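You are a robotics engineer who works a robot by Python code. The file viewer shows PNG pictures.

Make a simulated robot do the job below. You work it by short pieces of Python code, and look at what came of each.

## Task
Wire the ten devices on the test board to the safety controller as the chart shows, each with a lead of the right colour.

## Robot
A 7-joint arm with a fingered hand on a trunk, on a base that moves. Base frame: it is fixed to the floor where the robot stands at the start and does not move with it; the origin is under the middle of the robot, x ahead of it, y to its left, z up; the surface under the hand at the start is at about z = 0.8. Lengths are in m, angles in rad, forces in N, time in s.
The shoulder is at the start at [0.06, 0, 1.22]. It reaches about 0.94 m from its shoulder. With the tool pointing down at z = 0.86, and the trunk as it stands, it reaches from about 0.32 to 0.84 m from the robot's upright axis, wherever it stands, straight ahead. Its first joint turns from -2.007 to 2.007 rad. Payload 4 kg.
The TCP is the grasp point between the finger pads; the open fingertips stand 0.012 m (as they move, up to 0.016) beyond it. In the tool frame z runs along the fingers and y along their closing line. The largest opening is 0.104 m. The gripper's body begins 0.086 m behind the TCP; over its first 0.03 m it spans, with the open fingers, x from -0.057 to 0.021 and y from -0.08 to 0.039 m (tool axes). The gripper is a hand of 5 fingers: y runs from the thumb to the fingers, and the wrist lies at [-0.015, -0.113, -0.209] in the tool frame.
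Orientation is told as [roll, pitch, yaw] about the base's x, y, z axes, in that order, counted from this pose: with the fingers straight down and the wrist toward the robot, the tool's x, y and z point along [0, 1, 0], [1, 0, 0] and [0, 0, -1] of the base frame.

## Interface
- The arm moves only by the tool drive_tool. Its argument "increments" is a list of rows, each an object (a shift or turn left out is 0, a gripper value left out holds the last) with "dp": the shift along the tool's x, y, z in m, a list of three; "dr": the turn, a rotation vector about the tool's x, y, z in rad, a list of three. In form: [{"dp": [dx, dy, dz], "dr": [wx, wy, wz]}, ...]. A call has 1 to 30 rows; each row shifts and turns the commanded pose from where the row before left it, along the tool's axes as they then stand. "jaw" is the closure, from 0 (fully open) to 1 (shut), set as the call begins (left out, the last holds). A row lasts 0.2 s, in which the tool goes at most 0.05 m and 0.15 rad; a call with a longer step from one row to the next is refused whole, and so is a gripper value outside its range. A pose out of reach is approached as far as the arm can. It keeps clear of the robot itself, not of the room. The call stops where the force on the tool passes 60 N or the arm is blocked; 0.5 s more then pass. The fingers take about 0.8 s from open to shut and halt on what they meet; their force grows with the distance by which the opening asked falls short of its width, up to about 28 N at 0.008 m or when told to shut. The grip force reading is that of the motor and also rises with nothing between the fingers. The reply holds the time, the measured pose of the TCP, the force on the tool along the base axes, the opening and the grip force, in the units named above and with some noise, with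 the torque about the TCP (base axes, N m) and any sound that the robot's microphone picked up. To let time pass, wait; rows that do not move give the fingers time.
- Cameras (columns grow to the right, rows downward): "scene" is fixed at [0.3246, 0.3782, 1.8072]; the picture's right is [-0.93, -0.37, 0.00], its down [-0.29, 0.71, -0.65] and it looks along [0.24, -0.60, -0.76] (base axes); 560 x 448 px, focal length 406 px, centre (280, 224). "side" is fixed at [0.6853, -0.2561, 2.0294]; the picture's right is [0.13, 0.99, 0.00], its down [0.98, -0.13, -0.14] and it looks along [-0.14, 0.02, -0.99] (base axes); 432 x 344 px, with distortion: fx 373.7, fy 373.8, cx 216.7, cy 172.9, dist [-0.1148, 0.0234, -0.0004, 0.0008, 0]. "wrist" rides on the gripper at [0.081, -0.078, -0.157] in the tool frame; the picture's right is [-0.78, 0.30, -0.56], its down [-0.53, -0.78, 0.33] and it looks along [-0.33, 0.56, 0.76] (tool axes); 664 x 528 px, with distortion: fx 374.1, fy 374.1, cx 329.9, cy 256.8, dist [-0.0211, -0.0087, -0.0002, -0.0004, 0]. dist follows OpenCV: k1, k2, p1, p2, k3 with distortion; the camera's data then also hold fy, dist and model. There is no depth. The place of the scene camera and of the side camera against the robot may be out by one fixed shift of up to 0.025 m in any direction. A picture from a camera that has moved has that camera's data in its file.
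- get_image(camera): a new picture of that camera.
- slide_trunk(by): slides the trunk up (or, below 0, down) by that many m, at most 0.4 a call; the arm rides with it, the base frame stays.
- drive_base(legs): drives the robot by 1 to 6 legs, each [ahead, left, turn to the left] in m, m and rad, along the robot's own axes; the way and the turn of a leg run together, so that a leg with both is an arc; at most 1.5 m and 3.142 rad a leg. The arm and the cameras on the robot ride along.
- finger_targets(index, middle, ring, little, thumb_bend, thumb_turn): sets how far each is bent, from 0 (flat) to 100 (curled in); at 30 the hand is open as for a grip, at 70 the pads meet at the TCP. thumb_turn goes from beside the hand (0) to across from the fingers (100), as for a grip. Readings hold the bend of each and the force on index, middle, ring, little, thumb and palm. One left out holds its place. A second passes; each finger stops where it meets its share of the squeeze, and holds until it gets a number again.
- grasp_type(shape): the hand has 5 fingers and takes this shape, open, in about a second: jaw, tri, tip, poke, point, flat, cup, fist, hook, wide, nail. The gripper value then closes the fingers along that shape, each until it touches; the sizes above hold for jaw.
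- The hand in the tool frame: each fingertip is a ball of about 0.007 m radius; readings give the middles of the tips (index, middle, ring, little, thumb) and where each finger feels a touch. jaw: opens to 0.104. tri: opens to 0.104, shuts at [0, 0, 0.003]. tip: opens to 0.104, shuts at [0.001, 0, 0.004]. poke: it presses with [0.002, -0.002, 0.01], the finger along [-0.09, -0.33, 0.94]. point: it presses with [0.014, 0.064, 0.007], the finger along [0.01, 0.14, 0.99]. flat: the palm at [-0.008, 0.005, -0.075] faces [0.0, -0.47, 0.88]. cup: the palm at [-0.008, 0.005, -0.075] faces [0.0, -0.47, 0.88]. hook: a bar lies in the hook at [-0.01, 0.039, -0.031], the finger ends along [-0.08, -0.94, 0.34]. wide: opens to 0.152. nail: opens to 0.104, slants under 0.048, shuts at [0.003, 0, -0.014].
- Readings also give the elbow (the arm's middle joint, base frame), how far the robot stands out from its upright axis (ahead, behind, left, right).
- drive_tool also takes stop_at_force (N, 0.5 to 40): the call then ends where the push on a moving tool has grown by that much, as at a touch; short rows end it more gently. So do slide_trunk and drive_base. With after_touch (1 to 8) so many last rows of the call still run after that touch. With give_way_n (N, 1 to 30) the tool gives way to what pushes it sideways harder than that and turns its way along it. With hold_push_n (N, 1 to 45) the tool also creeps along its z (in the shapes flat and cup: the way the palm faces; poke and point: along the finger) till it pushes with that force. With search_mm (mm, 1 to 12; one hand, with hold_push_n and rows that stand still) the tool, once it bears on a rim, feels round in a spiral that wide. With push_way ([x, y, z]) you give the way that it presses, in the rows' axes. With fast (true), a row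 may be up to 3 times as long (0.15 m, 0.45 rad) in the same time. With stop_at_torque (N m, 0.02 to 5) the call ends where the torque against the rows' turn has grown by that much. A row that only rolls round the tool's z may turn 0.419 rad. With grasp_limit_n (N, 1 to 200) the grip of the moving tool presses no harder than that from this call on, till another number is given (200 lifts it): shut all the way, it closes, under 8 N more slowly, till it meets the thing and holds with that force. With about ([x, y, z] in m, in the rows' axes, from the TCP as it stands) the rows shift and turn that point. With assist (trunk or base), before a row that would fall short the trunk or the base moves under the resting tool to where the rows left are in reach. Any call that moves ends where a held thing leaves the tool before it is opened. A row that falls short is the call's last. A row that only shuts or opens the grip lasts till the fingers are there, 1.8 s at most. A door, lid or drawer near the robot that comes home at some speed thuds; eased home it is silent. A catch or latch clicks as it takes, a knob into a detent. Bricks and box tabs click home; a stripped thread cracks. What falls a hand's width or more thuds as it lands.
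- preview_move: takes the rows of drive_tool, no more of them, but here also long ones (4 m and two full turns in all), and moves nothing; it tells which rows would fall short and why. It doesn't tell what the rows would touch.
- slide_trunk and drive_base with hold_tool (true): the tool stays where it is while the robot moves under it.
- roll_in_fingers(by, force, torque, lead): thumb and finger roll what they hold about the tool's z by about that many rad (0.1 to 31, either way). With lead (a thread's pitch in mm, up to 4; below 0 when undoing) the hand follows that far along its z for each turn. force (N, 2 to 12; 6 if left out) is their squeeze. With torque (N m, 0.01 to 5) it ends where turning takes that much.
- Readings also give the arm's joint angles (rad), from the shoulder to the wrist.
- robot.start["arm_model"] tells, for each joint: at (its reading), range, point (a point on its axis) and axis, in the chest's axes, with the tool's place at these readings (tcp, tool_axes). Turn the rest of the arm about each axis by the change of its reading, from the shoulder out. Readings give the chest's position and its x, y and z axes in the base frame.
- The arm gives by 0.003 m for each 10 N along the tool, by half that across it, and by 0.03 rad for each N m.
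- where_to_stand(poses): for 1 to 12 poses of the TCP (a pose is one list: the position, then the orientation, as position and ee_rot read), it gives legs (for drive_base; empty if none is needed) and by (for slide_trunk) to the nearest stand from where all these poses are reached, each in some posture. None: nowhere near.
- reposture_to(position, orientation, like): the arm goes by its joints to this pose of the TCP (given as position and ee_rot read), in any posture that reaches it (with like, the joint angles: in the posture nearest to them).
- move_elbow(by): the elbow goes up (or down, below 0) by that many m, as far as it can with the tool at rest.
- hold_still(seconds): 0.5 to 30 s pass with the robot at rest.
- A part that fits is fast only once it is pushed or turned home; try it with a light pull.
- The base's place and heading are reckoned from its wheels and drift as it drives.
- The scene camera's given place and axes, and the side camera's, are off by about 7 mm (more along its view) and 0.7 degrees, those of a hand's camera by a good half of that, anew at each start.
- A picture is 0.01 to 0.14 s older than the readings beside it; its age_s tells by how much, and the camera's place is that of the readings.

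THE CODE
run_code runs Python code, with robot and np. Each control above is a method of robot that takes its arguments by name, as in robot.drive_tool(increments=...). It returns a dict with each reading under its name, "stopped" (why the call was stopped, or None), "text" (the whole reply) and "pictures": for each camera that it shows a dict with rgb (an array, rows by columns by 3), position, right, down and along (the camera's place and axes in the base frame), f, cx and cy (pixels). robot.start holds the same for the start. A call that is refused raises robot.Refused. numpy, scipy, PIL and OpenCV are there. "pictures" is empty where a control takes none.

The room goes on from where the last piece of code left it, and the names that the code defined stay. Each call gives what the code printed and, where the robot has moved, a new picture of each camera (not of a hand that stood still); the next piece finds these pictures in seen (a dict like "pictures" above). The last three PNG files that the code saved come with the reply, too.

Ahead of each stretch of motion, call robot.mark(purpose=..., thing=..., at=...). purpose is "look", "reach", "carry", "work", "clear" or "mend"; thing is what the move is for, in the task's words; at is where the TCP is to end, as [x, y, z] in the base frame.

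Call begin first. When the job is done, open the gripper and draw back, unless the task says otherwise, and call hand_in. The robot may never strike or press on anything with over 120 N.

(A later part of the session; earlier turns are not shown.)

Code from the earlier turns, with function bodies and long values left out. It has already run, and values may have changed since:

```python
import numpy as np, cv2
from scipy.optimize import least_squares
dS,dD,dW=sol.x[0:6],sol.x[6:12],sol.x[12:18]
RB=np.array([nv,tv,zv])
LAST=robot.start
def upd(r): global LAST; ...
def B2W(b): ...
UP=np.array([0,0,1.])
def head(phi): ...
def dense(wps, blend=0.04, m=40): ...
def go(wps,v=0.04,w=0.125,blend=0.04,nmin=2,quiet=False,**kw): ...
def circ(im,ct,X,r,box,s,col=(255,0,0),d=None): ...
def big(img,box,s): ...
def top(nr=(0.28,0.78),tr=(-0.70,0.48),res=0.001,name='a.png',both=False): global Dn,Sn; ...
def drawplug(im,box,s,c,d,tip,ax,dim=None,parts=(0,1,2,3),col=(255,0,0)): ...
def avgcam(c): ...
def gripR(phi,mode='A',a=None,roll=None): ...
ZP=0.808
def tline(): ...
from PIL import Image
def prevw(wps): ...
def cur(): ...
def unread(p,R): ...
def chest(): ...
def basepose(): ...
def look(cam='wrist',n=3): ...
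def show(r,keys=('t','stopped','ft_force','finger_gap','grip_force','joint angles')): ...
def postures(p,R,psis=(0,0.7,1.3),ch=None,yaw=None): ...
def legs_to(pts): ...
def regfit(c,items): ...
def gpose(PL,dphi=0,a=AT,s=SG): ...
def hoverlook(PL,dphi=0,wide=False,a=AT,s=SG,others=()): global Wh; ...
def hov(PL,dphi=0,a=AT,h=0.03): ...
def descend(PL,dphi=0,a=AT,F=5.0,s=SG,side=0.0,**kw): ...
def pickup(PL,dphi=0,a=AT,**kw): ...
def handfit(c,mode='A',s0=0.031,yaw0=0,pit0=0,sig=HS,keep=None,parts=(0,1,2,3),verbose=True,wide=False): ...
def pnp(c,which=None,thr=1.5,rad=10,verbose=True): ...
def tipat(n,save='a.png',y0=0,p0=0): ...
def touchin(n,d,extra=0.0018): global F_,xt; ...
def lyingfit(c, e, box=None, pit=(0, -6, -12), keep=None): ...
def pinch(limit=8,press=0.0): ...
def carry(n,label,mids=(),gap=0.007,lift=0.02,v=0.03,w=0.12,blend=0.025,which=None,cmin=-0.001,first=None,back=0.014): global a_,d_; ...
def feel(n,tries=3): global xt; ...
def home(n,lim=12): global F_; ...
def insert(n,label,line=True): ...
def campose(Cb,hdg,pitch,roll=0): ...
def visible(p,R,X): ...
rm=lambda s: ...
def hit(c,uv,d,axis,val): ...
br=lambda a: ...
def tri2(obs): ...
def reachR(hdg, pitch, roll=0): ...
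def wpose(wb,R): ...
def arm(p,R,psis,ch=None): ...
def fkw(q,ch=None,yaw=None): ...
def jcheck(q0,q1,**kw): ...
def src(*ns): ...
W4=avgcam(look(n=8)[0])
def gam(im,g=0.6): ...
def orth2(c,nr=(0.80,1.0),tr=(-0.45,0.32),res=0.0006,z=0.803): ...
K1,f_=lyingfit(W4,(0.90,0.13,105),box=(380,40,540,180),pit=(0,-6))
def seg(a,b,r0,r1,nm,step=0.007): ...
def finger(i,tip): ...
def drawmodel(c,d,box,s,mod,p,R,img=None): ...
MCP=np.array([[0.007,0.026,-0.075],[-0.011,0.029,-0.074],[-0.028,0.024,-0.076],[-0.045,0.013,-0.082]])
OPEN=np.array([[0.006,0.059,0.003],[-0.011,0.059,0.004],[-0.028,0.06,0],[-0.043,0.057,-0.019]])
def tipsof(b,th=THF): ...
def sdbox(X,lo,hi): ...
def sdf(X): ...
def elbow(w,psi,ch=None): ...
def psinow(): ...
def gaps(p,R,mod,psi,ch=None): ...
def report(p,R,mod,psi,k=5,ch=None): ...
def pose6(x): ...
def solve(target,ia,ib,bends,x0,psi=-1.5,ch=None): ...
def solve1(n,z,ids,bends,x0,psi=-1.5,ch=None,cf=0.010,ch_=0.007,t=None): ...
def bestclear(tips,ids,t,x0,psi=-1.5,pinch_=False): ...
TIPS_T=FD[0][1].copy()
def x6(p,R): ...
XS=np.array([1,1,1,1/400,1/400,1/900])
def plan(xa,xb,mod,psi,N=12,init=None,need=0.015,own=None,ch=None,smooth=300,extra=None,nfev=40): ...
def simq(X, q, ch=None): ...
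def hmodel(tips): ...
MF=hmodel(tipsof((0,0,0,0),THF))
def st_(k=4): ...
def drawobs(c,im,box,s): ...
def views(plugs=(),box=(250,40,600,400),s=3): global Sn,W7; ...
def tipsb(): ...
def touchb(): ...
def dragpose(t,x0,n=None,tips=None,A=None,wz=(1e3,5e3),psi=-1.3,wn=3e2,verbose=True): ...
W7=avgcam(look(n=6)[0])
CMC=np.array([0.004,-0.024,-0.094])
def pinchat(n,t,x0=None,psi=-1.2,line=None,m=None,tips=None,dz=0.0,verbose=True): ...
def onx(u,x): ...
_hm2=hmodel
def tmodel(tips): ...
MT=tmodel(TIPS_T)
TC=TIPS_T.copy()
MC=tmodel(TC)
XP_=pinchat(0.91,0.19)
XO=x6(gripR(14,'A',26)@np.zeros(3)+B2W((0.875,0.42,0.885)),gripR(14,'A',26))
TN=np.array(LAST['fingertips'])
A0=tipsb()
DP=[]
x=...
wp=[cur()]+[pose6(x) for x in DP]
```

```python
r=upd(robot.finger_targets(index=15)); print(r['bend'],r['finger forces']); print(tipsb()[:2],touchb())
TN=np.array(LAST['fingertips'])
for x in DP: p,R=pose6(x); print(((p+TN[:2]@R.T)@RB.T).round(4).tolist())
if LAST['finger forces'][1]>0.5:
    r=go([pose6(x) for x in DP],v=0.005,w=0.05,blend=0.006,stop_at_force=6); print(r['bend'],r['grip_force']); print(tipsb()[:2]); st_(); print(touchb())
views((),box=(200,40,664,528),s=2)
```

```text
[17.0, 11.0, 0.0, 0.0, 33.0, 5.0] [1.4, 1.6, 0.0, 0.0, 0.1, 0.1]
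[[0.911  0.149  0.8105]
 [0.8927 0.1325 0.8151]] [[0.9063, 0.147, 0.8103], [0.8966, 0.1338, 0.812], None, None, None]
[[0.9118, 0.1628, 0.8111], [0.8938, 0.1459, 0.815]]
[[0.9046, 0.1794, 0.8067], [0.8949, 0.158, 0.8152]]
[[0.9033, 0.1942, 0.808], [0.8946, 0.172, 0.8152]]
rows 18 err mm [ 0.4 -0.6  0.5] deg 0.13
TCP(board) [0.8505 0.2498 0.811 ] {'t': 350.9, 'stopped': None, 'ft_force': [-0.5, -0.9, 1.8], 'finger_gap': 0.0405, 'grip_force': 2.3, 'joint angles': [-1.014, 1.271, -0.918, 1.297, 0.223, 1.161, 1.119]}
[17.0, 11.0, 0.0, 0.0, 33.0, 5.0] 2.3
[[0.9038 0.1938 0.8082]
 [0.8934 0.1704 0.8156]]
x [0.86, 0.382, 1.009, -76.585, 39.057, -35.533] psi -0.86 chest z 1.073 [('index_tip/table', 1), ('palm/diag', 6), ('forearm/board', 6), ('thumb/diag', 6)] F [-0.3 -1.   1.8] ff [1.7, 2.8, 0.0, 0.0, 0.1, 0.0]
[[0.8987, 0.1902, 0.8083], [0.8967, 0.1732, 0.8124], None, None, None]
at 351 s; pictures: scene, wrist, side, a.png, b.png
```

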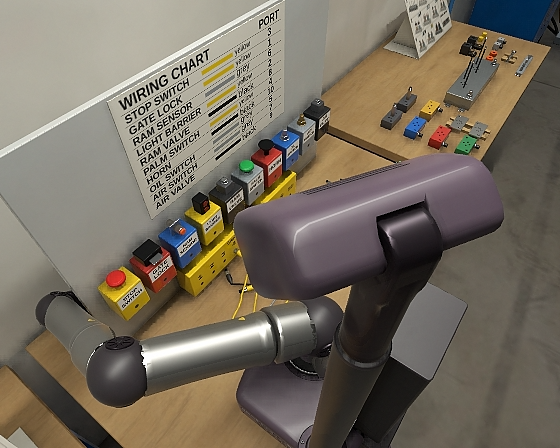

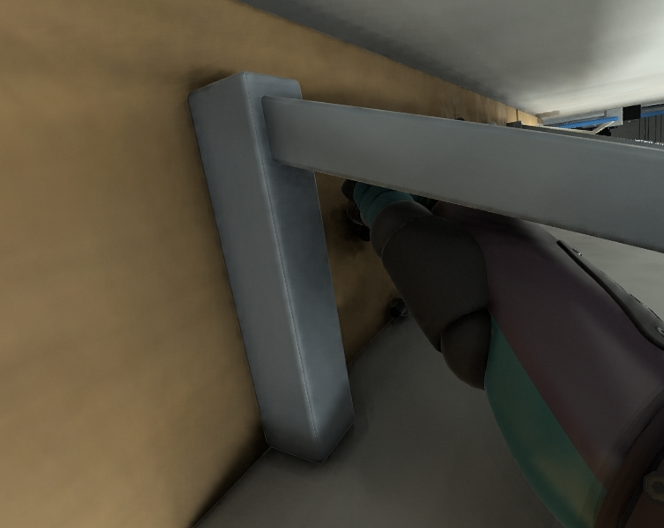

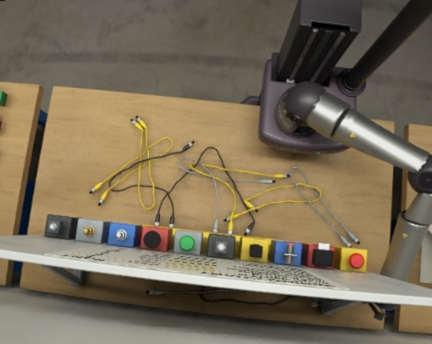

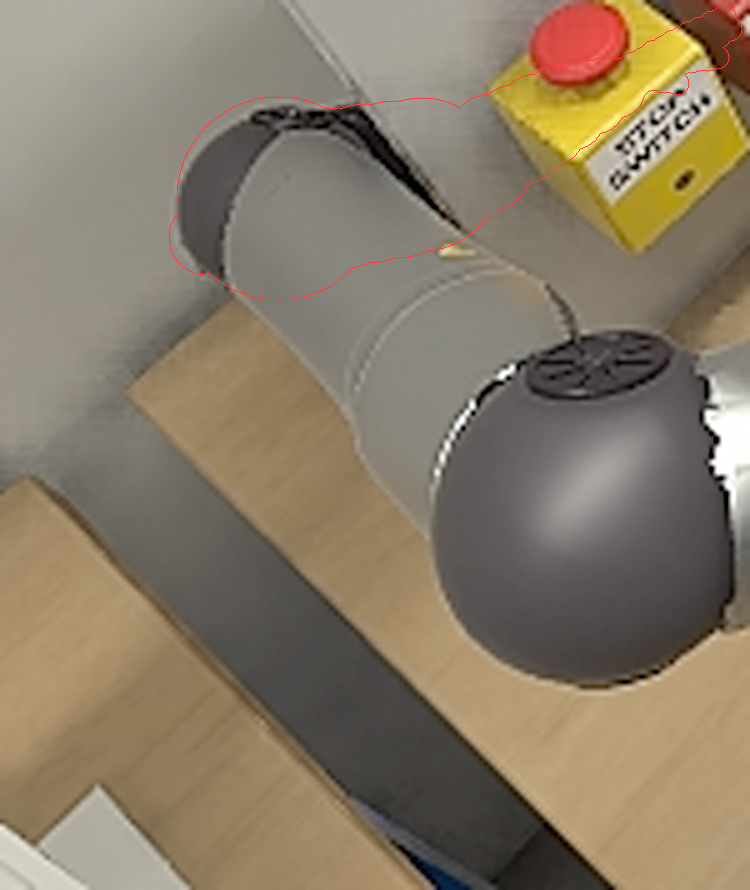

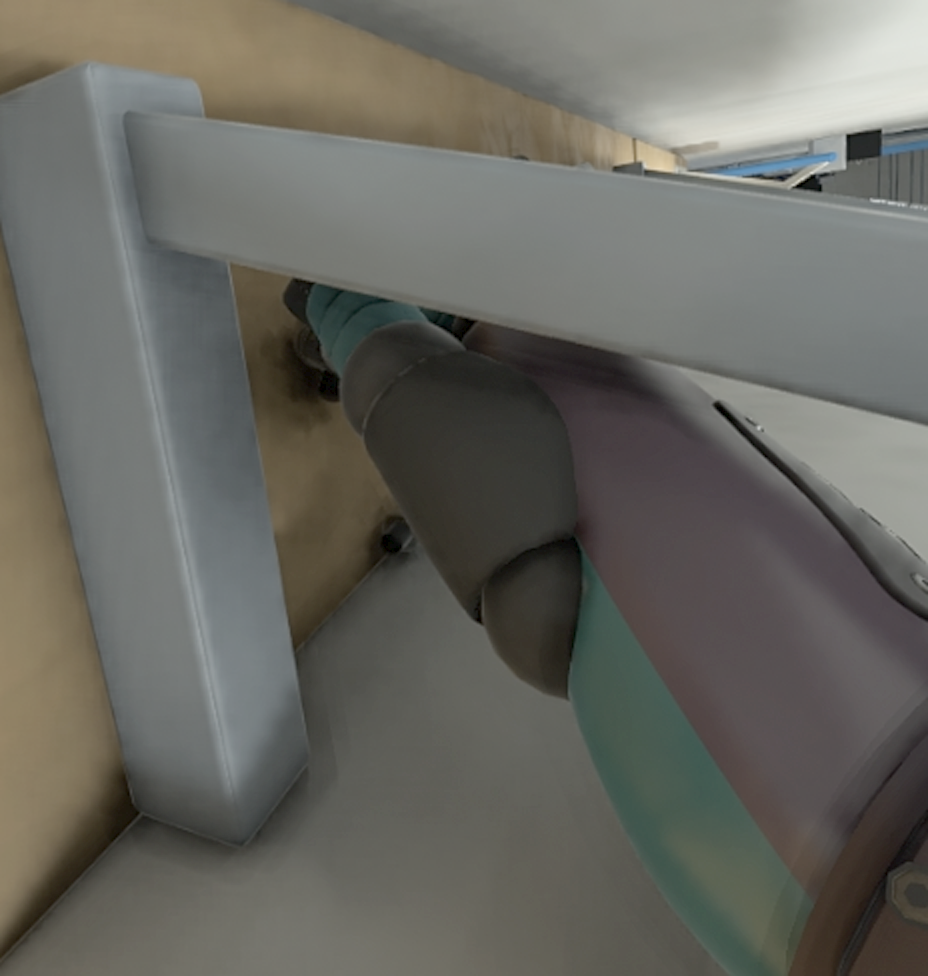

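```python
print('K2 tip',hit(W7,(396,310),dW,2,ZP),'K1 tip',hit(W7,(366,236),dW,2,ZP))
K1=np.array([0.8905,0.194,127.,0,0])
TO=TIPS_T.copy(); TO[0]=[0.002,0.057,0.003]; TO[4]=[0,-0.06,0.002]
def union(ms): return tuple(np.concatenate([m[k] for m in ms]) for k in range(3))
def only(m,names): k=np.array([any(a.startswith(b) for b in names) for a in m[2]]); return tuple(x[k] for x in m)
JC=np.array([[0.002,0.057,0.003],[-0.011,0.007,0.004],[-0.027,0.008,0],[-0.042,0.01,-0.012],[0.058,0.0,-0.022]])
JM=np.array([[0.002,0.057,0.003],[-0.011,0.033,0.005],[-0.027,0.034,0.001],[-0.043,0.034,-0.013],[0.04,-0.04,-0.006]])
FN=('index','middle','ring','little','thumb','thenar')
MU=union([MF,only(tmodel(TO),FN),only(hmodel(JC),FN),only(hmodel(JM),FN),only(hmodel(np.vstack([OPEN,[0.055,0.03,-0.035]])),FN)])
def plugpts(k): return np.array([np.r_[k[:2],ZP]-s*(RB@head(k[2])) for s in np.arange(0.004,0.056,0.006)])
def plugclear(p,R,m,k): X=(p+m[0]@R.T)@RB.T; return (np.linalg.norm(X[:,None]-plugpts(k)[None],axis=2).min(1)-m[1]-0.0076)
def freepose(m,x0,psi=-1.3):
    def res(x):
        p,R=pose6(x); G,nm=gaps(p,R,m,psi); G[0]+=0.003
        return np.r_[np.maximum(0,0.015-G).max(1)**1.5*1e4,max(0,0.012-plugclear(p,R,m,K1).min())**1.5*1e4]
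    s=least_squares(res,x0,x_scale=[.01,.01,.01,3,3,5]); p,R=pose6(s.x); print(s.x.round(3).tolist(),'TCP',(RB@p).round(3),report(p,R,m,psi,6),'plug %.0f'%(plugclear(p,R,m,K1).min()*1e3)); return s.x
XT=[freepose(MU,np.array([0.868,0.39,0.92,-92,8,r_])) for r_ in (25.,45.,60.)]
top(nr=(0.88,1.02),tr=(-0.45,0.40),res=0.0007,name='a.png')
```

```text
K2 tip [0.827 0.166 0.808] K1 tip [0.886 0.195 0.808]
[0.099, 0.008, 1.005, 142.373, -139.803, 275.569] TCP [ 0.274 -0.023  1.163] [('wrist/table', 161), ('forearm/table', 170), ('flange/table', 188), ('neck/table', 237), ('palm/table', 248), ('mount/table', 249)] plug 709
[0.858, 0.392, 0.873, -89.236, -12.288, 41.818] TCP [0.925 0.164 0.866] [('palm/diag', 13), ('flange/board', 13), ('little_tip/board', 13), ('thenar/diag', 13), ('flange/foot', 14), ('little/board', 14)] plug 34
[-0.193, 0.424, 1.094, -311.755, -109.104, 122.888] TCP [-0.324  0.373  1.287] [('wrist/table', 250), ('forearm/table', 259), ('flange/table', 284), ('cam/table', 285), ('mount/table', 295), ('neck/table', 350)] plug 1095
at 351 s; pictures: a.png
```

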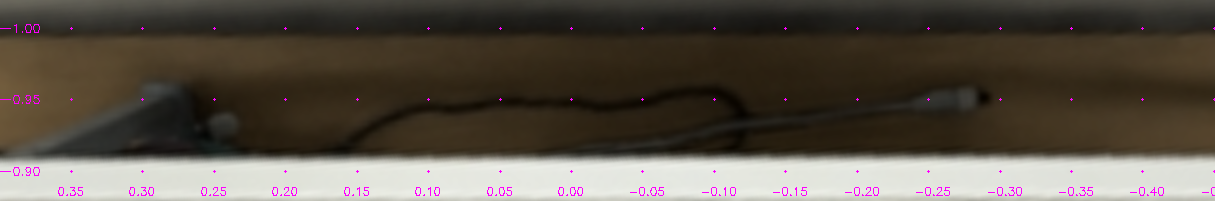

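```python
K1=np.array([0.889,0.1945,130.,0,0]); K2=np.array([0.827,0.166,100.,0,0])
XPn=pinchat(0.910,0.186)
def freepose(m,x0,ref,psi=-1.3,need=0.0115):
    def res(x):
        p,R=pose6(x); G,nm=gaps(p,R,m,psi); G[0]+=0.003
        return np.r_[np.maximum(0,need-G).max(1)**1.5*1e4,max(0,0.008-plugclear(p,R,m,K1).min())**1.5*1e4,max(0,0.008-plugclear(p,R,m,K2).min())**1.5*1e4,(x-ref)*XS*25]
    s=least_squares(res,x0,x_scale=[.01,.01,.01,3,3,5]); p,R=pose6(s.x); print(s.x.round(3).tolist(),'TCP',(RB@p).round(3),report(p,R,m,psi,6),'plug %.0f'%(plugclear(p,R,m,K1).min()*1e3)); return s.x
XT=freepose(MU,np.array([0.858,0.392,0.89,-89,0,40.]),XPn)
xa=x6(*cur()); MB=hmodel(np.array(LAST['fingertips']))
for nm_,m in (('flat',MF),):
    P3=plan(xa,XT,m,(-0.86,-1.4),N=8,init=[xa,[0.858,0.388,0.97,-82,25,-10],[0.86,0.39,0.93,-86,12,15],XT],nfev=80)
    print([round(plugclear(*pose6(x),m,K1).min()*1e3) for x in P3])
for q_,s_ in simq(list(P3[1:])+[XPn],np.array(LAST['joint angles']))[::2]: print('   ',q_.round(2),round(s_,2))
```

```text
(0.91, 0.186) [0.877, 0.383, 0.944, -101.09, 22.941, 46.26] at [0.91  0.186 0.809] dz -4 line 51 [('palm/board', 5), ('flange/diag', 7), ('palm/foot', 8), ('mount/diag', 9)]
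[0.858, 0.384, 0.918, -89.73, 5.73, 42.433] TCP [0.924 0.168 0.842] [('thumb/table', 10), ('flange/diag', 11), ('thenar/diag', 11), ('palm/diag', 11), ('little_tip/board', 11), ('forearm/board', 11)] plug 8
cost 55.3
[0.86, 0.382, 1.009, -76.585, 39.057, -35.533] [('palm/diag', 6), ('forearm/board', 6), ('thumb/diag', 6)]
[0.865, 0.39, 0.99, -82.889, 33.037, -32.346] [('flange/board', 11), ('palm/diag', 12), ('thenar/diag', 13)]
[0.869, 0.393, 0.972, -85.414, 28.074, -25.56] [('flange/board', 14), ('palm/diag', 14), ('thenar/foot', 14)]
[0.869, 0.392, 0.955, -85.836, 24.247, -16.554] [('palm/diag', 14), ('palm/board', 14), ('thenar/foot', 15)]
[0.867, 0.391, 0.941, -85.511, 21.023, -5.72] [('palm/diag', 14), ('palm/board', 14), ('thenar/foot', 14)]
[0.864, 0.389, 0.93, -85.463, 18.074, 6.093] [('palm/diag', 14), ('palm/board', 14), ('thenar/foot', 14)]
[0.861, 0.387, 0.922, -86.096, 14.863, 18.257] [('palm/board', 14), ('palm/diag', 14), ('flange/board', 14)]
[0.859, 0.386, 0.918, -87.58, 10.872, 30.417] [('flange/board', 13), ('palm/diag', 13), ('forearm/board', 13)]
[0.858, 0.384, 0.918, -89.73, 5.73, 42.433] [('flange/diag', 11), ('palm/diag', 11), ('little_tip/board', 11)]
[3, 4, 12, 17, 23, 31, 37, 46, 58]
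    [-1.02  1.35 -0.96  1.24  0.23  1.26  1.27] -0.94
    [-1.04  1.48 -1.05  1.19  0.26  1.29  1.59] -1.08
    [-1.08  1.6  -1.16  1.19  0.31  1.23  1.95] -1.24
    [-1.12  1.72 -1.3   1.2   0.35  1.23  2.34] -1.43
    [-1.07  1.67 -1.32  1.16  0.52  1.37  2.65] -1.41
at 351 s; pictures: none, as the robot has not moved
```

```python
robot.mark(purpose='reach',thing='black lead behind the board',at=[float(x) for x in pose6(XPn)[0]])
r=upd(robot.grasp_type(shape='flat')); print(r['bend'],r['finger forces']); st_()
if max(r['finger forces'])<0.5:
    r=go([pose6(x) for x in P3[1:]],v=0.012,w=0.09,blend=0.012,stop_at_force=6); st_()
views((K1,K2),box=(200,40,664,528),s=2)
```

```text
[0.0, 0.0, 0.0, 3.0, 32.0, 0.0] [0.0, 0.0, 0.0, 0.0, 0.0, 0.1]
x [0.86, 0.382, 1.009, -76.558, 39.323, -35.67] psi -0.86 chest z 1.073 [('palm/diag', 6), ('forearm/board', 6), ('thumb/diag', 6), ('thenar/diag', 8)] F [-0.8  0.5  0. ] ff [0.0, 0.0, 0.0, 0.0, 0.0, 0.1]
rows 21 err mm [-0.5 -1.2 -0.1] deg 0.32
TCP(board) [0.9234 0.1665 0.8418] {'t': 359.0, 'stopped': None, 'ft_force': [0.2, 0.2, 0.6], 'finger_gap': 0.0959, 'grip_force': 0.0, 'joint angles': [-1.136, 1.751, -1.375, 1.227, 0.314, 1.264, 2.519]}
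x [0.857, 0.382, 0.918, -89.603, 5.793, 42.729] psi -1.55 chest z 1.064 [('forearm/board', 10), ('flange/board', 11), ('flange/diag', 11), ('little_tip/board', 12)] F [0.1 0.2 0.6] ff [0.0, 0.0, 0.0, 0.0, 0.1, 0.1]
at 359 s; pictures: scene, wrist, side, a.png, b.png
```

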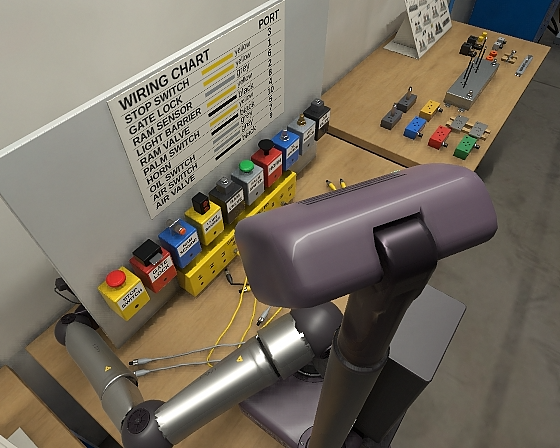

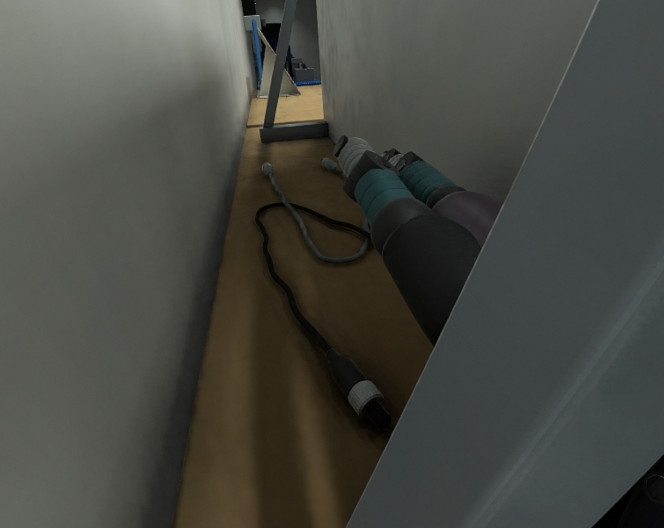

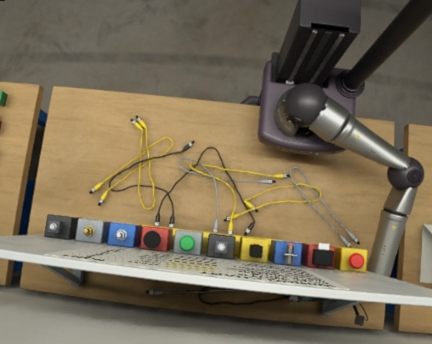

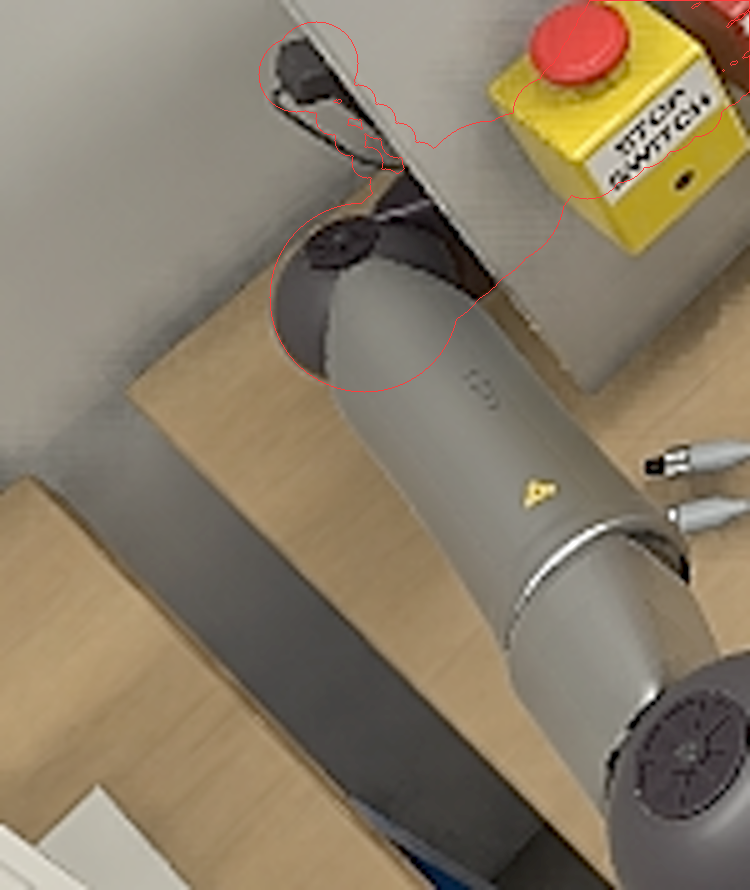

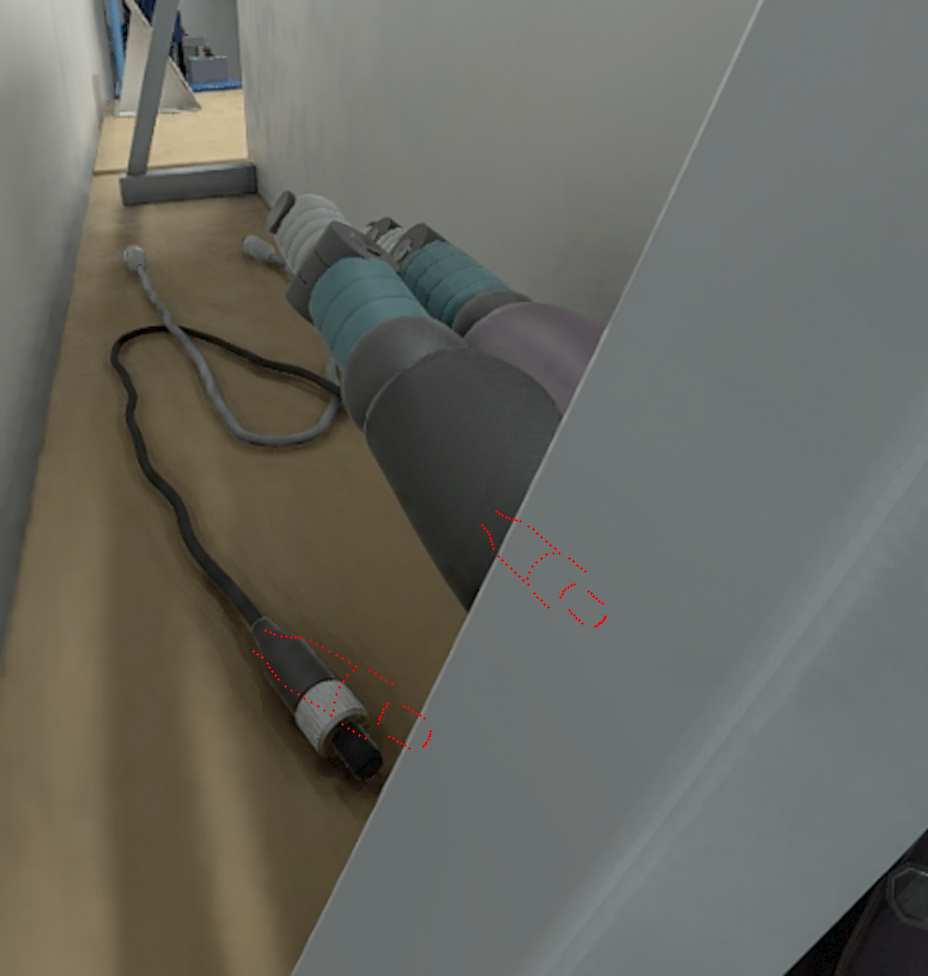

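```python
CHW,YW=chest()
e=hit(W7,(384,422),dW,2,ZP); e2=hit(W7,(331,353),dW,2,ZP); print(e,e2)
K1,_=lyingfit(W7,(e[0],e[1],np.degrees(np.arctan2(e[1]-e2[1],e[0]-e2[0]))),box=(290,310,430,470),pit=(0,))
box=(300,320,420,450); im=gam(big(W7['rgb'],box,6)); drawplug(im,box,6,W7,dW,*f_(K1)[:2]); Image.fromarray(im).save('a.png')
for s_ in (0.015,0.02,0.028):
    c=K1[:2]-s_*(RB@head(K1[2]))[:2]; print(s_,c.round(4)); pinchat(*c.round(4),psi=-1.45); pinchat(*c.round(4),psi=-1.45,line=K1[2]-90+15)
```

```text
[0.905 0.199 0.808] [0.922 0.148 0.808]
lying [ 9.044000e-01  2.001000e-01  1.094479e+02 -5.376000e-01 -3.000000e-04] cost -6
0.015 [0.9094 0.186 ]
(np.float64(0.9094), np.float64(0.186)) [0.879, 0.384, 0.944, -101.558, 22.73, 45.997] at [0.91  0.186 0.809] dz -4 line 51 [('palm/board', 5), ('flange/diag', 7), ('palm/foot', 8), ('little/board', 9)]
(np.float64(0.9094), np.float64(0.186)) [0.879, 0.384, 0.944, -101.907, 22.911, 46.398] at [0.91  0.186 0.809] dz -4 line 50 [('palm/board', 6), ('flange/diag', 7), ('palm/foot', 8), ('little/board', 9)]
0.02 [0.9111 0.1812]
(np.float64(0.9111), np.float64(0.1812)) [0.875, 0.379, 0.942, -100.066, 22.273, 46.349] at [0.911 0.181 0.809] dz -4 line 52 [('palm/board', 6), ('mount/diag', 6), ('flange/diag', 6), ('forearm/board', 9)]
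(np.float64(0.9111), np.float64(0.1812)) [0.879, 0.381, 0.94, -101.594, 22.418, 48.472] at [0.911 0.181 0.809] dz -3 line 49 [('mount/diag', 6), ('flange/diag', 6), ('palm/board', 7), ('palm/foot', 7)]
0.028 [0.9137 0.1737]
(np.float64(0.9137), np.float64(0.1737)) [0.879, 0.379, 0.932, -100.825, 20.254, 49.347] at [0.914 0.174 0.809] dz -4 line 50 [('flange/diag', 4), ('mount/diag', 4), ('palm/foot', 6), ('palm/board', 8)]
(np.float64(0.9137), np.float64(0.1737)) [0.877, 0.377, 0.934, -100.144, 20.395, 48.026] at [0.914 0.174 0.809] dz -5 line 51 [('flange/diag', 4), ('mount/diag', 4), ('forearm/board', 7), ('palm/board', 8)]
at 359 s; pictures: a.png
```

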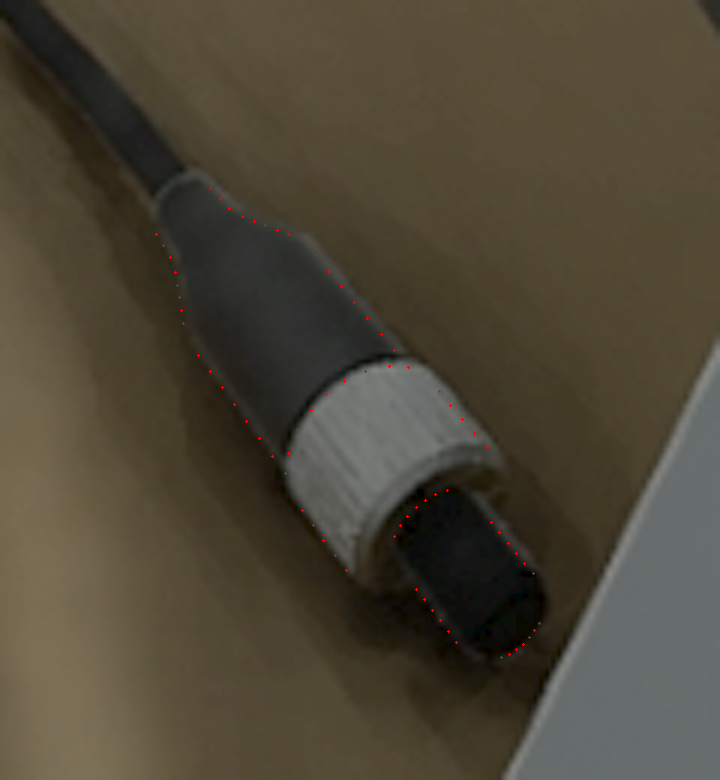

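```python
print(report(*cur(),MU,psinow(),5),plugclear(*cur(),MU,K1).min())
TW=TIPS_T.copy(); TW[0,1]=0.0215; TW[4,1]=-0.022; MW=tmodel(TW)
c=K1[:2]-0.023*(RB@head(K1[2]))[:2]; XPn=pinchat(*c.round(4),psi=-1.45,m=MW,tips=TW,line=45)
XPh=pinchat(c[0]+0.002,c[1]-0.001,x0=XPn,psi=-1.45,m=MW,tips=TW,dz=0.015,line=50)
for p,R in dense([cur(),pose6(XPh),pose6(XPn)],0.006,m=3): print((RB@p).round(4),report(p,R,MW,-1.5,4),'K1 %.0f K2 %.0f'%(plugclear(p,R,MW,K1).min()*1e3,plugclear(p,R,MW,K2).min()*1e3))
r=prevw([pose6(XPh),pose6(XPn)])
r=upd(robot.grasp_type(shape='tip')); print(r['bend'],r['finger forces'],r['ft_force'],r['fingertips'])
```

```text
[('thumb/table', 10), ('forearm/board', 10), ('little_tip/board', 10), ('flange/board', 11), ('flange/diag', 11)] 0.010587539762558558
(np.float64(0.9121), np.float64(0.1784)) [0.879, 0.379, 0.94, -101.713, 22.604, 49.012] at [0.912 0.179 0.809] dz -4 line 49 [('flange/diag', 4), ('mount/diag', 4), ('palm/board', 7), ('palm/foot', 8)]
(np.float64(0.9140799591397707), np.float64(0.1774165790791288)) [0.876, 0.384, 0.944, -101.148, 21.343, 54.448] at [0.914 0.178 0.824] dz -2 line 47 [('flange/diag', 6), ('cam/diag', 6), ('mount/diag', 6), ('neck/diag', 8)]
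[0.9234 0.1665 0.8418] [('forearm/board', 10), ('flange/board', 11), ('flange/diag', 11), ('palm/diag', 12)] K1 18 K2 47
[0.92   0.1704 0.837 ] [('flange/diag', 9), ('palm/board', 11), ('neck/diag', 12), ('palm/diag', 12)] K1 16 K2 44
[0.9166 0.1743 0.8323] [('flange/diag', 8), ('palm/board', 9), ('neck/diag', 10), ('palm/diag', 12)] K1 14 K2 43
[0.9132 0.1782 0.8275] [('flange/diag', 6), ('cam/diag', 8), ('neck/diag', 9), ('mount/diag', 9)] K1 11 K2 44
[0.9125 0.1789 0.826 ] [('flange/diag', 6), ('cam/diag', 7), ('mount/diag', 7), ('neck/diag', 8)] K1 10 K2 44
[0.9119 0.1794 0.8235] [('flange/diag', 5), ('mount/diag', 6), ('cam/diag', 6), ('palm/board', 8)] K1 8 K2 43
[0.9114 0.1798 0.8201] [('flange/diag', 5), ('mount/diag', 5), ('cam/diag', 7), ('palm/board', 8)] K1 7 K2 42
[0.911  0.1799 0.8172] [('mount/diag', 5), ('flange/diag', 5), ('thumb/table', 6), ('palm/board', 8)] K1 5 K2 41
[0.9107 0.1801 0.8143] [('thumb/table', 3), ('mount/diag', 4), ('flange/diag', 4), ('index_tip/table', 6)] K1 5 K2 40
[0.9103 0.1803 0.8114] [('thumb/table', 0), ('index_tip/table', 3), ('flange/diag', 4), ('mount/diag', 4)] K1 4 K2 39
every row is in reach

[29.0, 91.0, 93.0, 92.0, 32.0, 90.0] [0.0, 0.0, 0.1, 0.0, 0.0, 0.1] [-0.9, 0.0, 0.1] [[0.0007, 0.0596, 0.0022], [-0.0092, -0.0038, -0.0437], [-0.0245, -0.0072, -0.0516], [-0.0368, -0.0081, -0.0559], [0.0082, -0.0521, 0.0035]]
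at 360 s; pictures: scene, wrist, side
```

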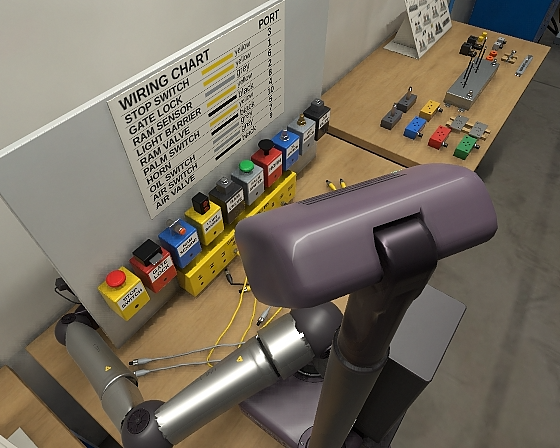

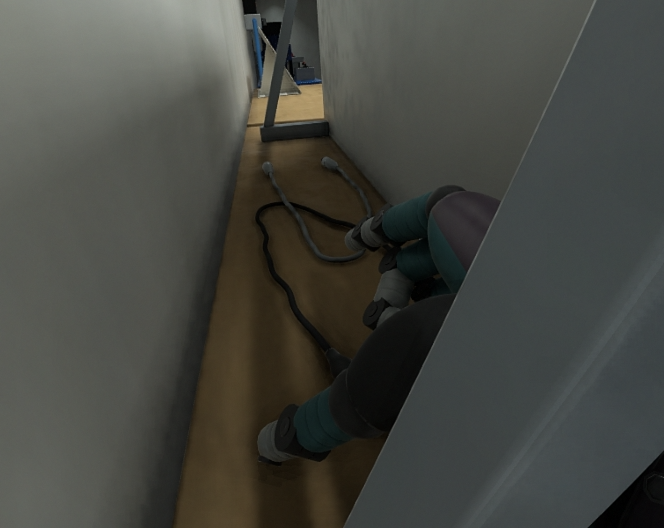

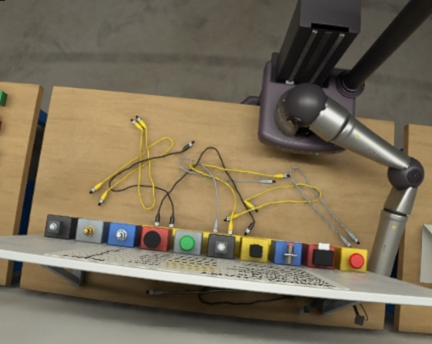

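```python
r=go([pose6(XPh)],v=0.004,w=0.035,stop_at_force=4,jaw=0.73)
def st_(k=4):
    T=np.array(LAST['fingertips']); m=tmodel(T) if LAST['shape']=='tip' else hmodel(T); ps=psinow(); p,R=cur()
    print('x',x6(p,R).round(3).tolist(),'psi %.2f'%ps,'chest z %.3f'%chest()[0][2],report(p,R,m,ps,k),'F',(RB@np.array(LAST['ft_force'])).round(1),'ff',LAST['finger forces'])
st_(); print(tipsb()[[0,4]])
W7=avgcam(look(n=6)[0]); box=(240,220,440,420); im=gam(big(W7['rgb'],box,4)); drawplug(im,box,4,W7,dW,*f_(K1)[:2]); p,R=pose6(XPn)
for k in (0,4): circ(im,W7,p+R@np.array(LAST['fingertips'][k]),0.0075,box,4,(0,255,0),dW)
Image.fromarray(im).save('b.png')
```

```text
rows 14 err mm [1.4 2.  0.4] deg 0.21
TCP(board) [0.9135 0.1814 0.8264] {'t': 363.5, 'stopped': None, 'ft_force': [0.4, 0.0, 1.8], 'finger_gap': 0.028, 'grip_force': 0.1, 'joint angles': [-1.087, 1.672, -1.353, 1.18, 0.489, 1.374, 2.772]}
x [0.877, 0.385, 0.944, -100.955, 21.429, 54.57] psi -1.43 chest z 1.064 [('flange/diag', 6), ('cam/diag', 7), ('neck/diag', 8), ('mount/diag', 8)] F [0.4 0.1 1.8] ff [0.1, 0.1, 0.0, 0.1, 0.1, 0.0]
[[0.9011 0.164  0.8256]
 [0.9302 0.1949 0.823 ]]
at 363 s; pictures: scene, wrist, side, b.png
```

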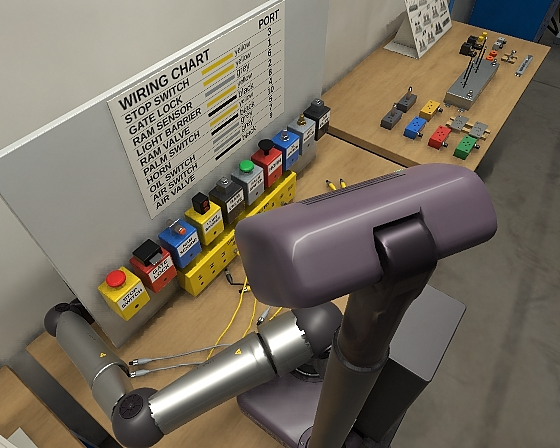

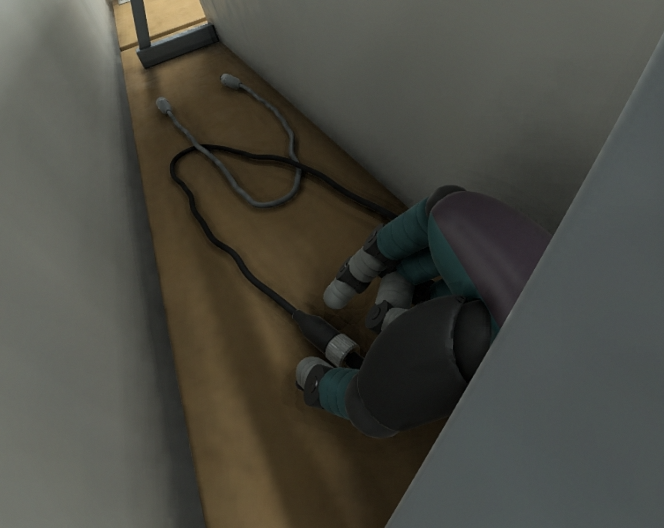

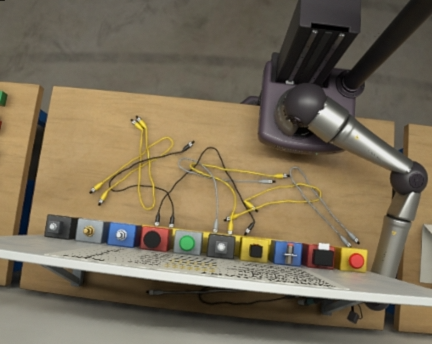

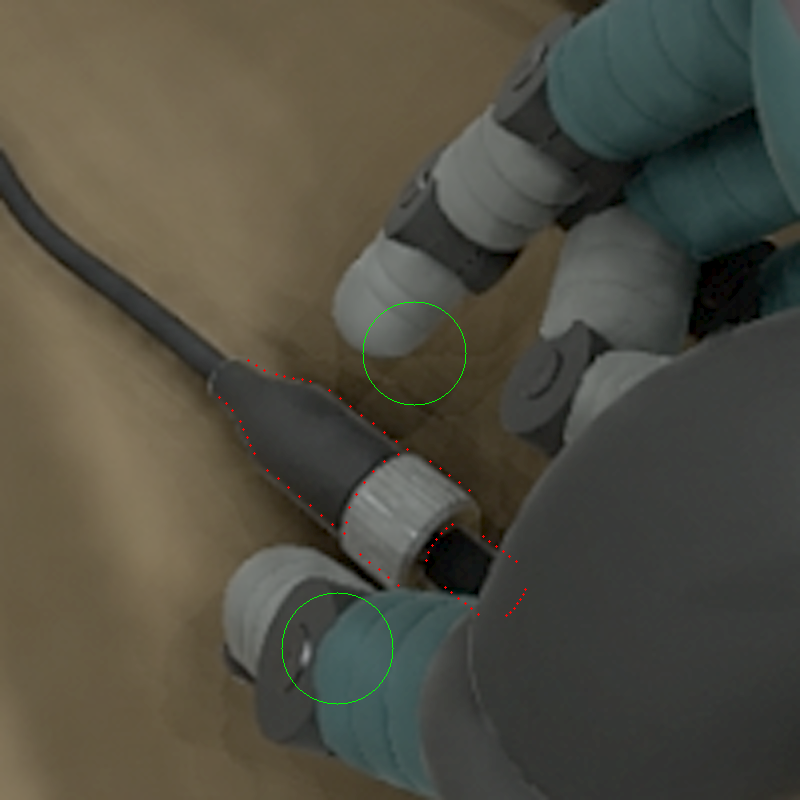

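```python
p,R=pose6(XPn)
r=go([(p-UP*0.001,R)],v=0.004,w=0.03,stop_at_force=4); st_(6); print(tipsb()[[0,4]],touchb())
r=upd(robot.drive_tool(increments=[dict(dp=[0,0,0])]*2,jaw=1.0,grasp_limit_n=8)); print('gap',r['finger_gap'],'grip',r['grip_force'],r.get('mean force')); st_(); print(tipsb()[[0,4]],touchb()); tline()
W7=avgcam(look(n=6)[0]); box=(240,220,440,420); Image.fromarray(gam(big(W7['rgb'],box,4))).save('b.png')
```

```text
rows 6 err mm [-1.  -2.3  4. ] deg 1.05
TCP(board) [0.9093 0.178  0.8144] {'t': 365.3, 'stopped': "stopped in row 6: the force on the tool changed by as much as was asked; the commanded pose now lies on the row's line, as far along as the tool got", 'ft_force': [-0.3, 0.7, 1.4], 'finger_gap': 0.028, 'grip_force': 0.0, 'joint angles': [-1.07, 1.658, -1.319, 1.176, 0.489, 1.368, 2.712]}
x [0.878, 0.378, 0.941, -101.804, 22.207, 49.949] psi -1.40 chest z 1.064 [('mount/diag', 2), ('thumb/table', 3), ('flange/diag', 4), ('palm/board', 6), ('index_tip/table', 7), ('forearm/board', 8)] F [-0.5  0.6  1.4] ff [0.0, 0.1, 0.0, 0.0, 1.5, 0.1]
[[0.8972 0.1604 0.814 ]
 [0.9267 0.1918 0.8099]] [None, None, None, None, [0.9277, 0.1912, 0.7995]]
gap 0.0135 grip 3.0 [0.27, 0.19, 1.42]
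x [0.88, 0.377, 0.941, -102.029, 22.527, 49.365] psi -1.41 chest z 1.064 [('flange/diag', 3), ('mount/diag', 3), ('thumb/table', 4), ('index_tip/table', 5)] F [-0.3  0.1  1. ] ff [2.8, 0.1, 0.0, 0.0, 2.8, 0.1]
[[0.9052 0.1678 0.812 ]
 [0.9223 0.1877 0.8114]] [[0.9078, 0.1701, 0.8116], None, None, None, [0.9159, 0.185, 0.8095]]
   idx [  3.2 -10.8  -3.1] thb [ 2.7 15.3 -1. ] touch [ 3.5 -7.4 -3.2] [-0.6  9.2 -2.9]
at 367 s; pictures: scene, wrist, side, b.png
```

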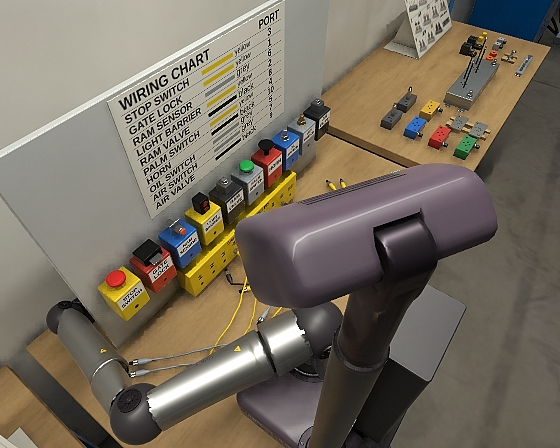

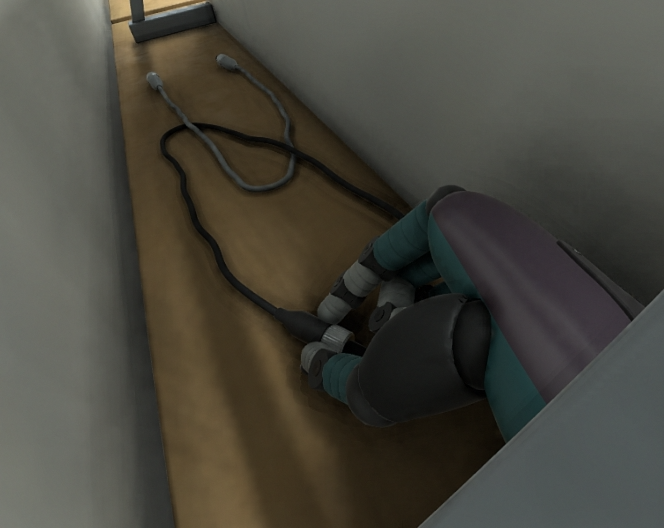

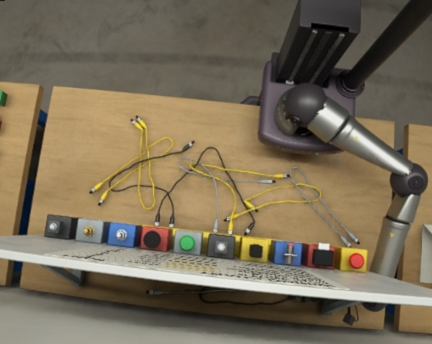

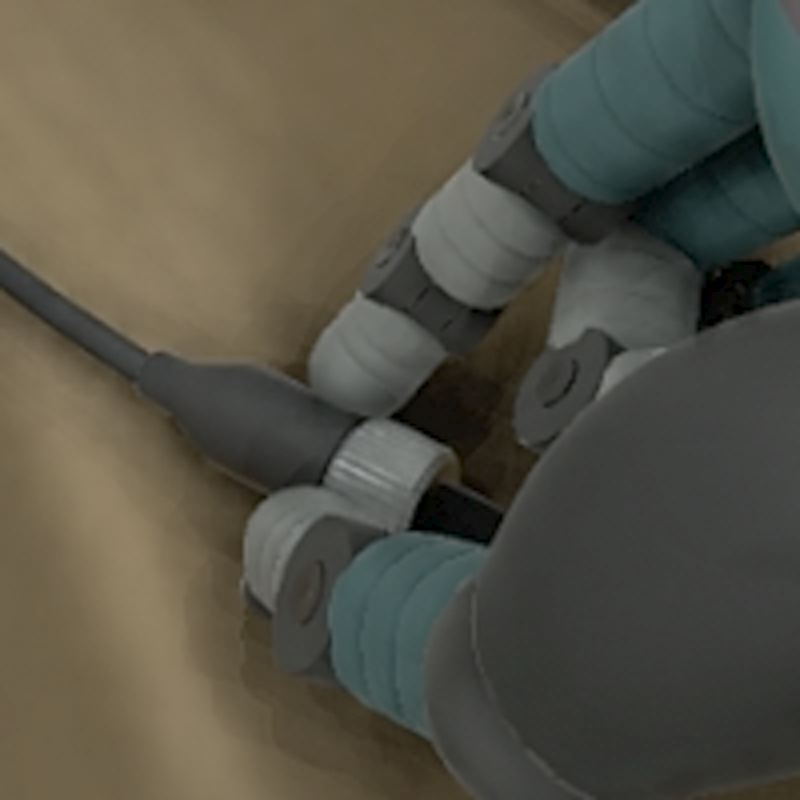

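```python
CHW,YW=chest(); TN=np.array(LAST['fingertips']); MC=tmodel(TN); p,R=cur()
k=np.isin(MC[2],['thenar','thumbp']); MC=(MC[0],MC[1]-0.0015*k,MC[2])
pl=(plugpts([0.899,0.199,124.])@RB-p)@R; MCP_=(np.vstack([MC[0],pl]),np.r_[MC[1],np.full(len(pl),0.005)],np.r_[MC[2],['plug']*len(pl)])
xa=x6(p,R); XO=x6(B2W((0.875,0.425,0.875)),gripR(8,'A',32)); print(XO)
init=[xa,[0.873,0.390,0.94,-97.5,18.7,51],[0.868,0.393,0.92,-93.753,11.375,45.82],[0.87,0.404,0.917,-93.286,6.293,34.231],[0.871,0.42,0.922,-93.4,4.5,29],[0.871,0.438,0.93,-93.434,3.41,26.176],[0.869,0.465,0.942,-92.7,5,26.5],[0.867,0.49,0.955,-91.946,7.252,26.838],[0.851,0.516,0.979,-85.665,16.354,29.349],[0.81,0.522,1.01,-74,25,35],XO]
P4=plan(xa,XO,MCP_,-1.4,init=init,nfev=100,N=22,need=0.012,smooth=700,rmax=66)
worst=sorted([(report(p,R,MCP_,-1.4,1)[0][::-1],i) for i,(p,R) in enumerate(dense([pose6(x) for x in P4],0.008,m=3))]); print(worst[:14])
for q_,s_ in simq(list(P4[1:]),np.array(LAST['joint angles']))[::3]: print('   ',q_.round(2),round(s_,2))
r=prevw([pose6(x) for x in P4[1:]])
```

```text
[  0.73713934   0.5181371    1.04579139 -56.21320399  33.76787876
  40.4570725 ]
cost 472.1
[0.88, 0.377, 0.941, -102.029, 22.527, 49.365] [('flange/diag', 3), ('mount/diag', 3), ('plug/table', 3)]
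[0.874, 0.386, 0.938, -98.787, 19.931, 49.457] [('plug/table', 8), ('flange/diag', 9), ('thumb/table', 9)]
[0.87, 0.392, 0.934, -96.164, 17.482, 48.583] [('plug/table', 11), ('palm/board', 11), ('palm/foot', 12)]
[0.867, 0.395, 0.93, -94.197, 15.129, 46.796] [('palm/diag', 12), ('palm/board', 12), ('plug/table', 13)]
[0.865, 0.397, 0.926, -92.737, 12.799, 44.328] [('palm/diag', 12), ('palm/board', 12), ('thenar/diag', 12)]
[0.864, 0.399, 0.922, -91.683, 10.445, 41.361] [('palm/diag', 12), ('palm/board', 12), ('thenar/diag', 12)]
[0.863, 0.401, 0.918, -90.999, 8.048, 38.041] [('palm/diag', 11), ('palm/board', 11), ('thenar/diag', 12)]
[0.863, 0.405, 0.915, -90.712, 5.638, 34.495] [('palm/diag', 11), ('palm/board', 11), ('thenar/diag', 11)]
[0.865, 0.411, 0.913, -90.901, 3.339, 30.916] [('thenar/diag', 10), ('palm/board', 10), ('palm/diag', 10)]
[0.867, 0.421, 0.912, -91.583, 1.422, 27.864] [('thenar/diag', 9), ('palm/board', 9), ('palm/diag', 9)]
[0.871, 0.434, 0.913, -92.729, 0.051, 26.516] [('palm/diag', 8), ('palm/board', 8), ('thenar/diag', 8)]
[0.874, 0.452, 0.916, -94.288, -0.609, 26.765] [('thenar/diag', 7), ('palm/board', 7), ('palm/diag', 7)]
[0.878, 0.471, 0.922, -95.731, -0.319, 27.873] [('palm/diag', 7), ('thumbp/diag', 7), ('palm/board', 7)]
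[0.881, 0.488, 0.93, -96.29, 0.703, 26.202] [('palm/diag', 7), ('palm/board', 7), ('thumb/diag', 8)]
[0.881, 0.502, 0.941, -95.29, 2.153, 19.999] [('palm/board', 8), ('index/diag', 9), ('plug/diag', 9)]
[0.877, 0.513, 0.954, -92.994, 4.144, 13.075] [('palm/board', 8), ('plug/diag', 10), ('index/diag', 10)]
[0.868, 0.52, 0.968, -89.418, 6.83, 9.478] [('plug/diag', 10), ('palm/board', 10), ('plug/foot', 10)]
[0.854, 0.524, 0.981, -84.877, 10.335, 9.646] [('palm/board', 11), ('plug/foot', 14), ('little/board', 15)]
[0.836, 0.526, 0.995, -79.723, 14.446, 12.727] [('palm/board', 12), ('little/board', 15), ('wrist/sign', 22)]
[0.814, 0.525, 1.008, -74.161, 18.964, 17.948] [('palm/board', 14), ('little/board', 16), ('wrist/sign', 23)]
[0.79, 0.523, 1.021, -68.322, 23.757, 24.666] [('palm/board', 20), ('little/board', 21), ('ring/board', 24)]
[0.764, 0.521, 1.033, -62.309, 28.722, 32.331] [('palm/board', 26), ('wrist/sign', 27), ('ring/board', 27)]
[0.737, 0.518, 1.046, -56.213, 33.768, 40.457] [('wrist/sign', 30), ('palm/board', 37), ('forearm/sign', 39)]
[((3, 'flange/diag'), 0), ((4, 'flange/diag'), 1), ((5, 'plug/table'), 2), ((6, 'palm/diag'), 74), ((6, 'palm/diag'), 75), ((6, 'palm/diag'), 76), ((6, 'plug/table'), 3), ((6, 'thenar/diag'), 65), ((7, 'palm/board'), 67), ((7, 'palm/board'), 68), ((7, 'palm/board'), 69), ((7, 'palm/board'), 71), ((7, 'palm/diag'), 70), ((7, 'palm/diag'), 72)]
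    [-1.08  1.67 -1.33  1.17  0.46  1.35  2.68] -1.43
    [-1.11  1.71 -1.34  1.17  0.38  1.31  2.57] -1.46
    [-1.12  1.72 -1.34  1.15  0.28  1.35  2.42] -1.46
    [-1.09  1.72 -1.33  1.03  0.2   1.53  2.32] -1.44
    [-1.04  1.7  -1.34  0.81  0.21  1.76  2.35] -1.41
    [-1.07  1.61 -1.27  0.79  0.2   1.74  2.06] -1.3
    [-1.25  1.5  -1.25  1.06  0.28  1.37  2.07] -1.26
    [-1.48  1.36 -1.25  1.36  0.45  0.98  2.19] -1.19
every row is in reach
at 367 s; pictures: scene, wrist, side
```

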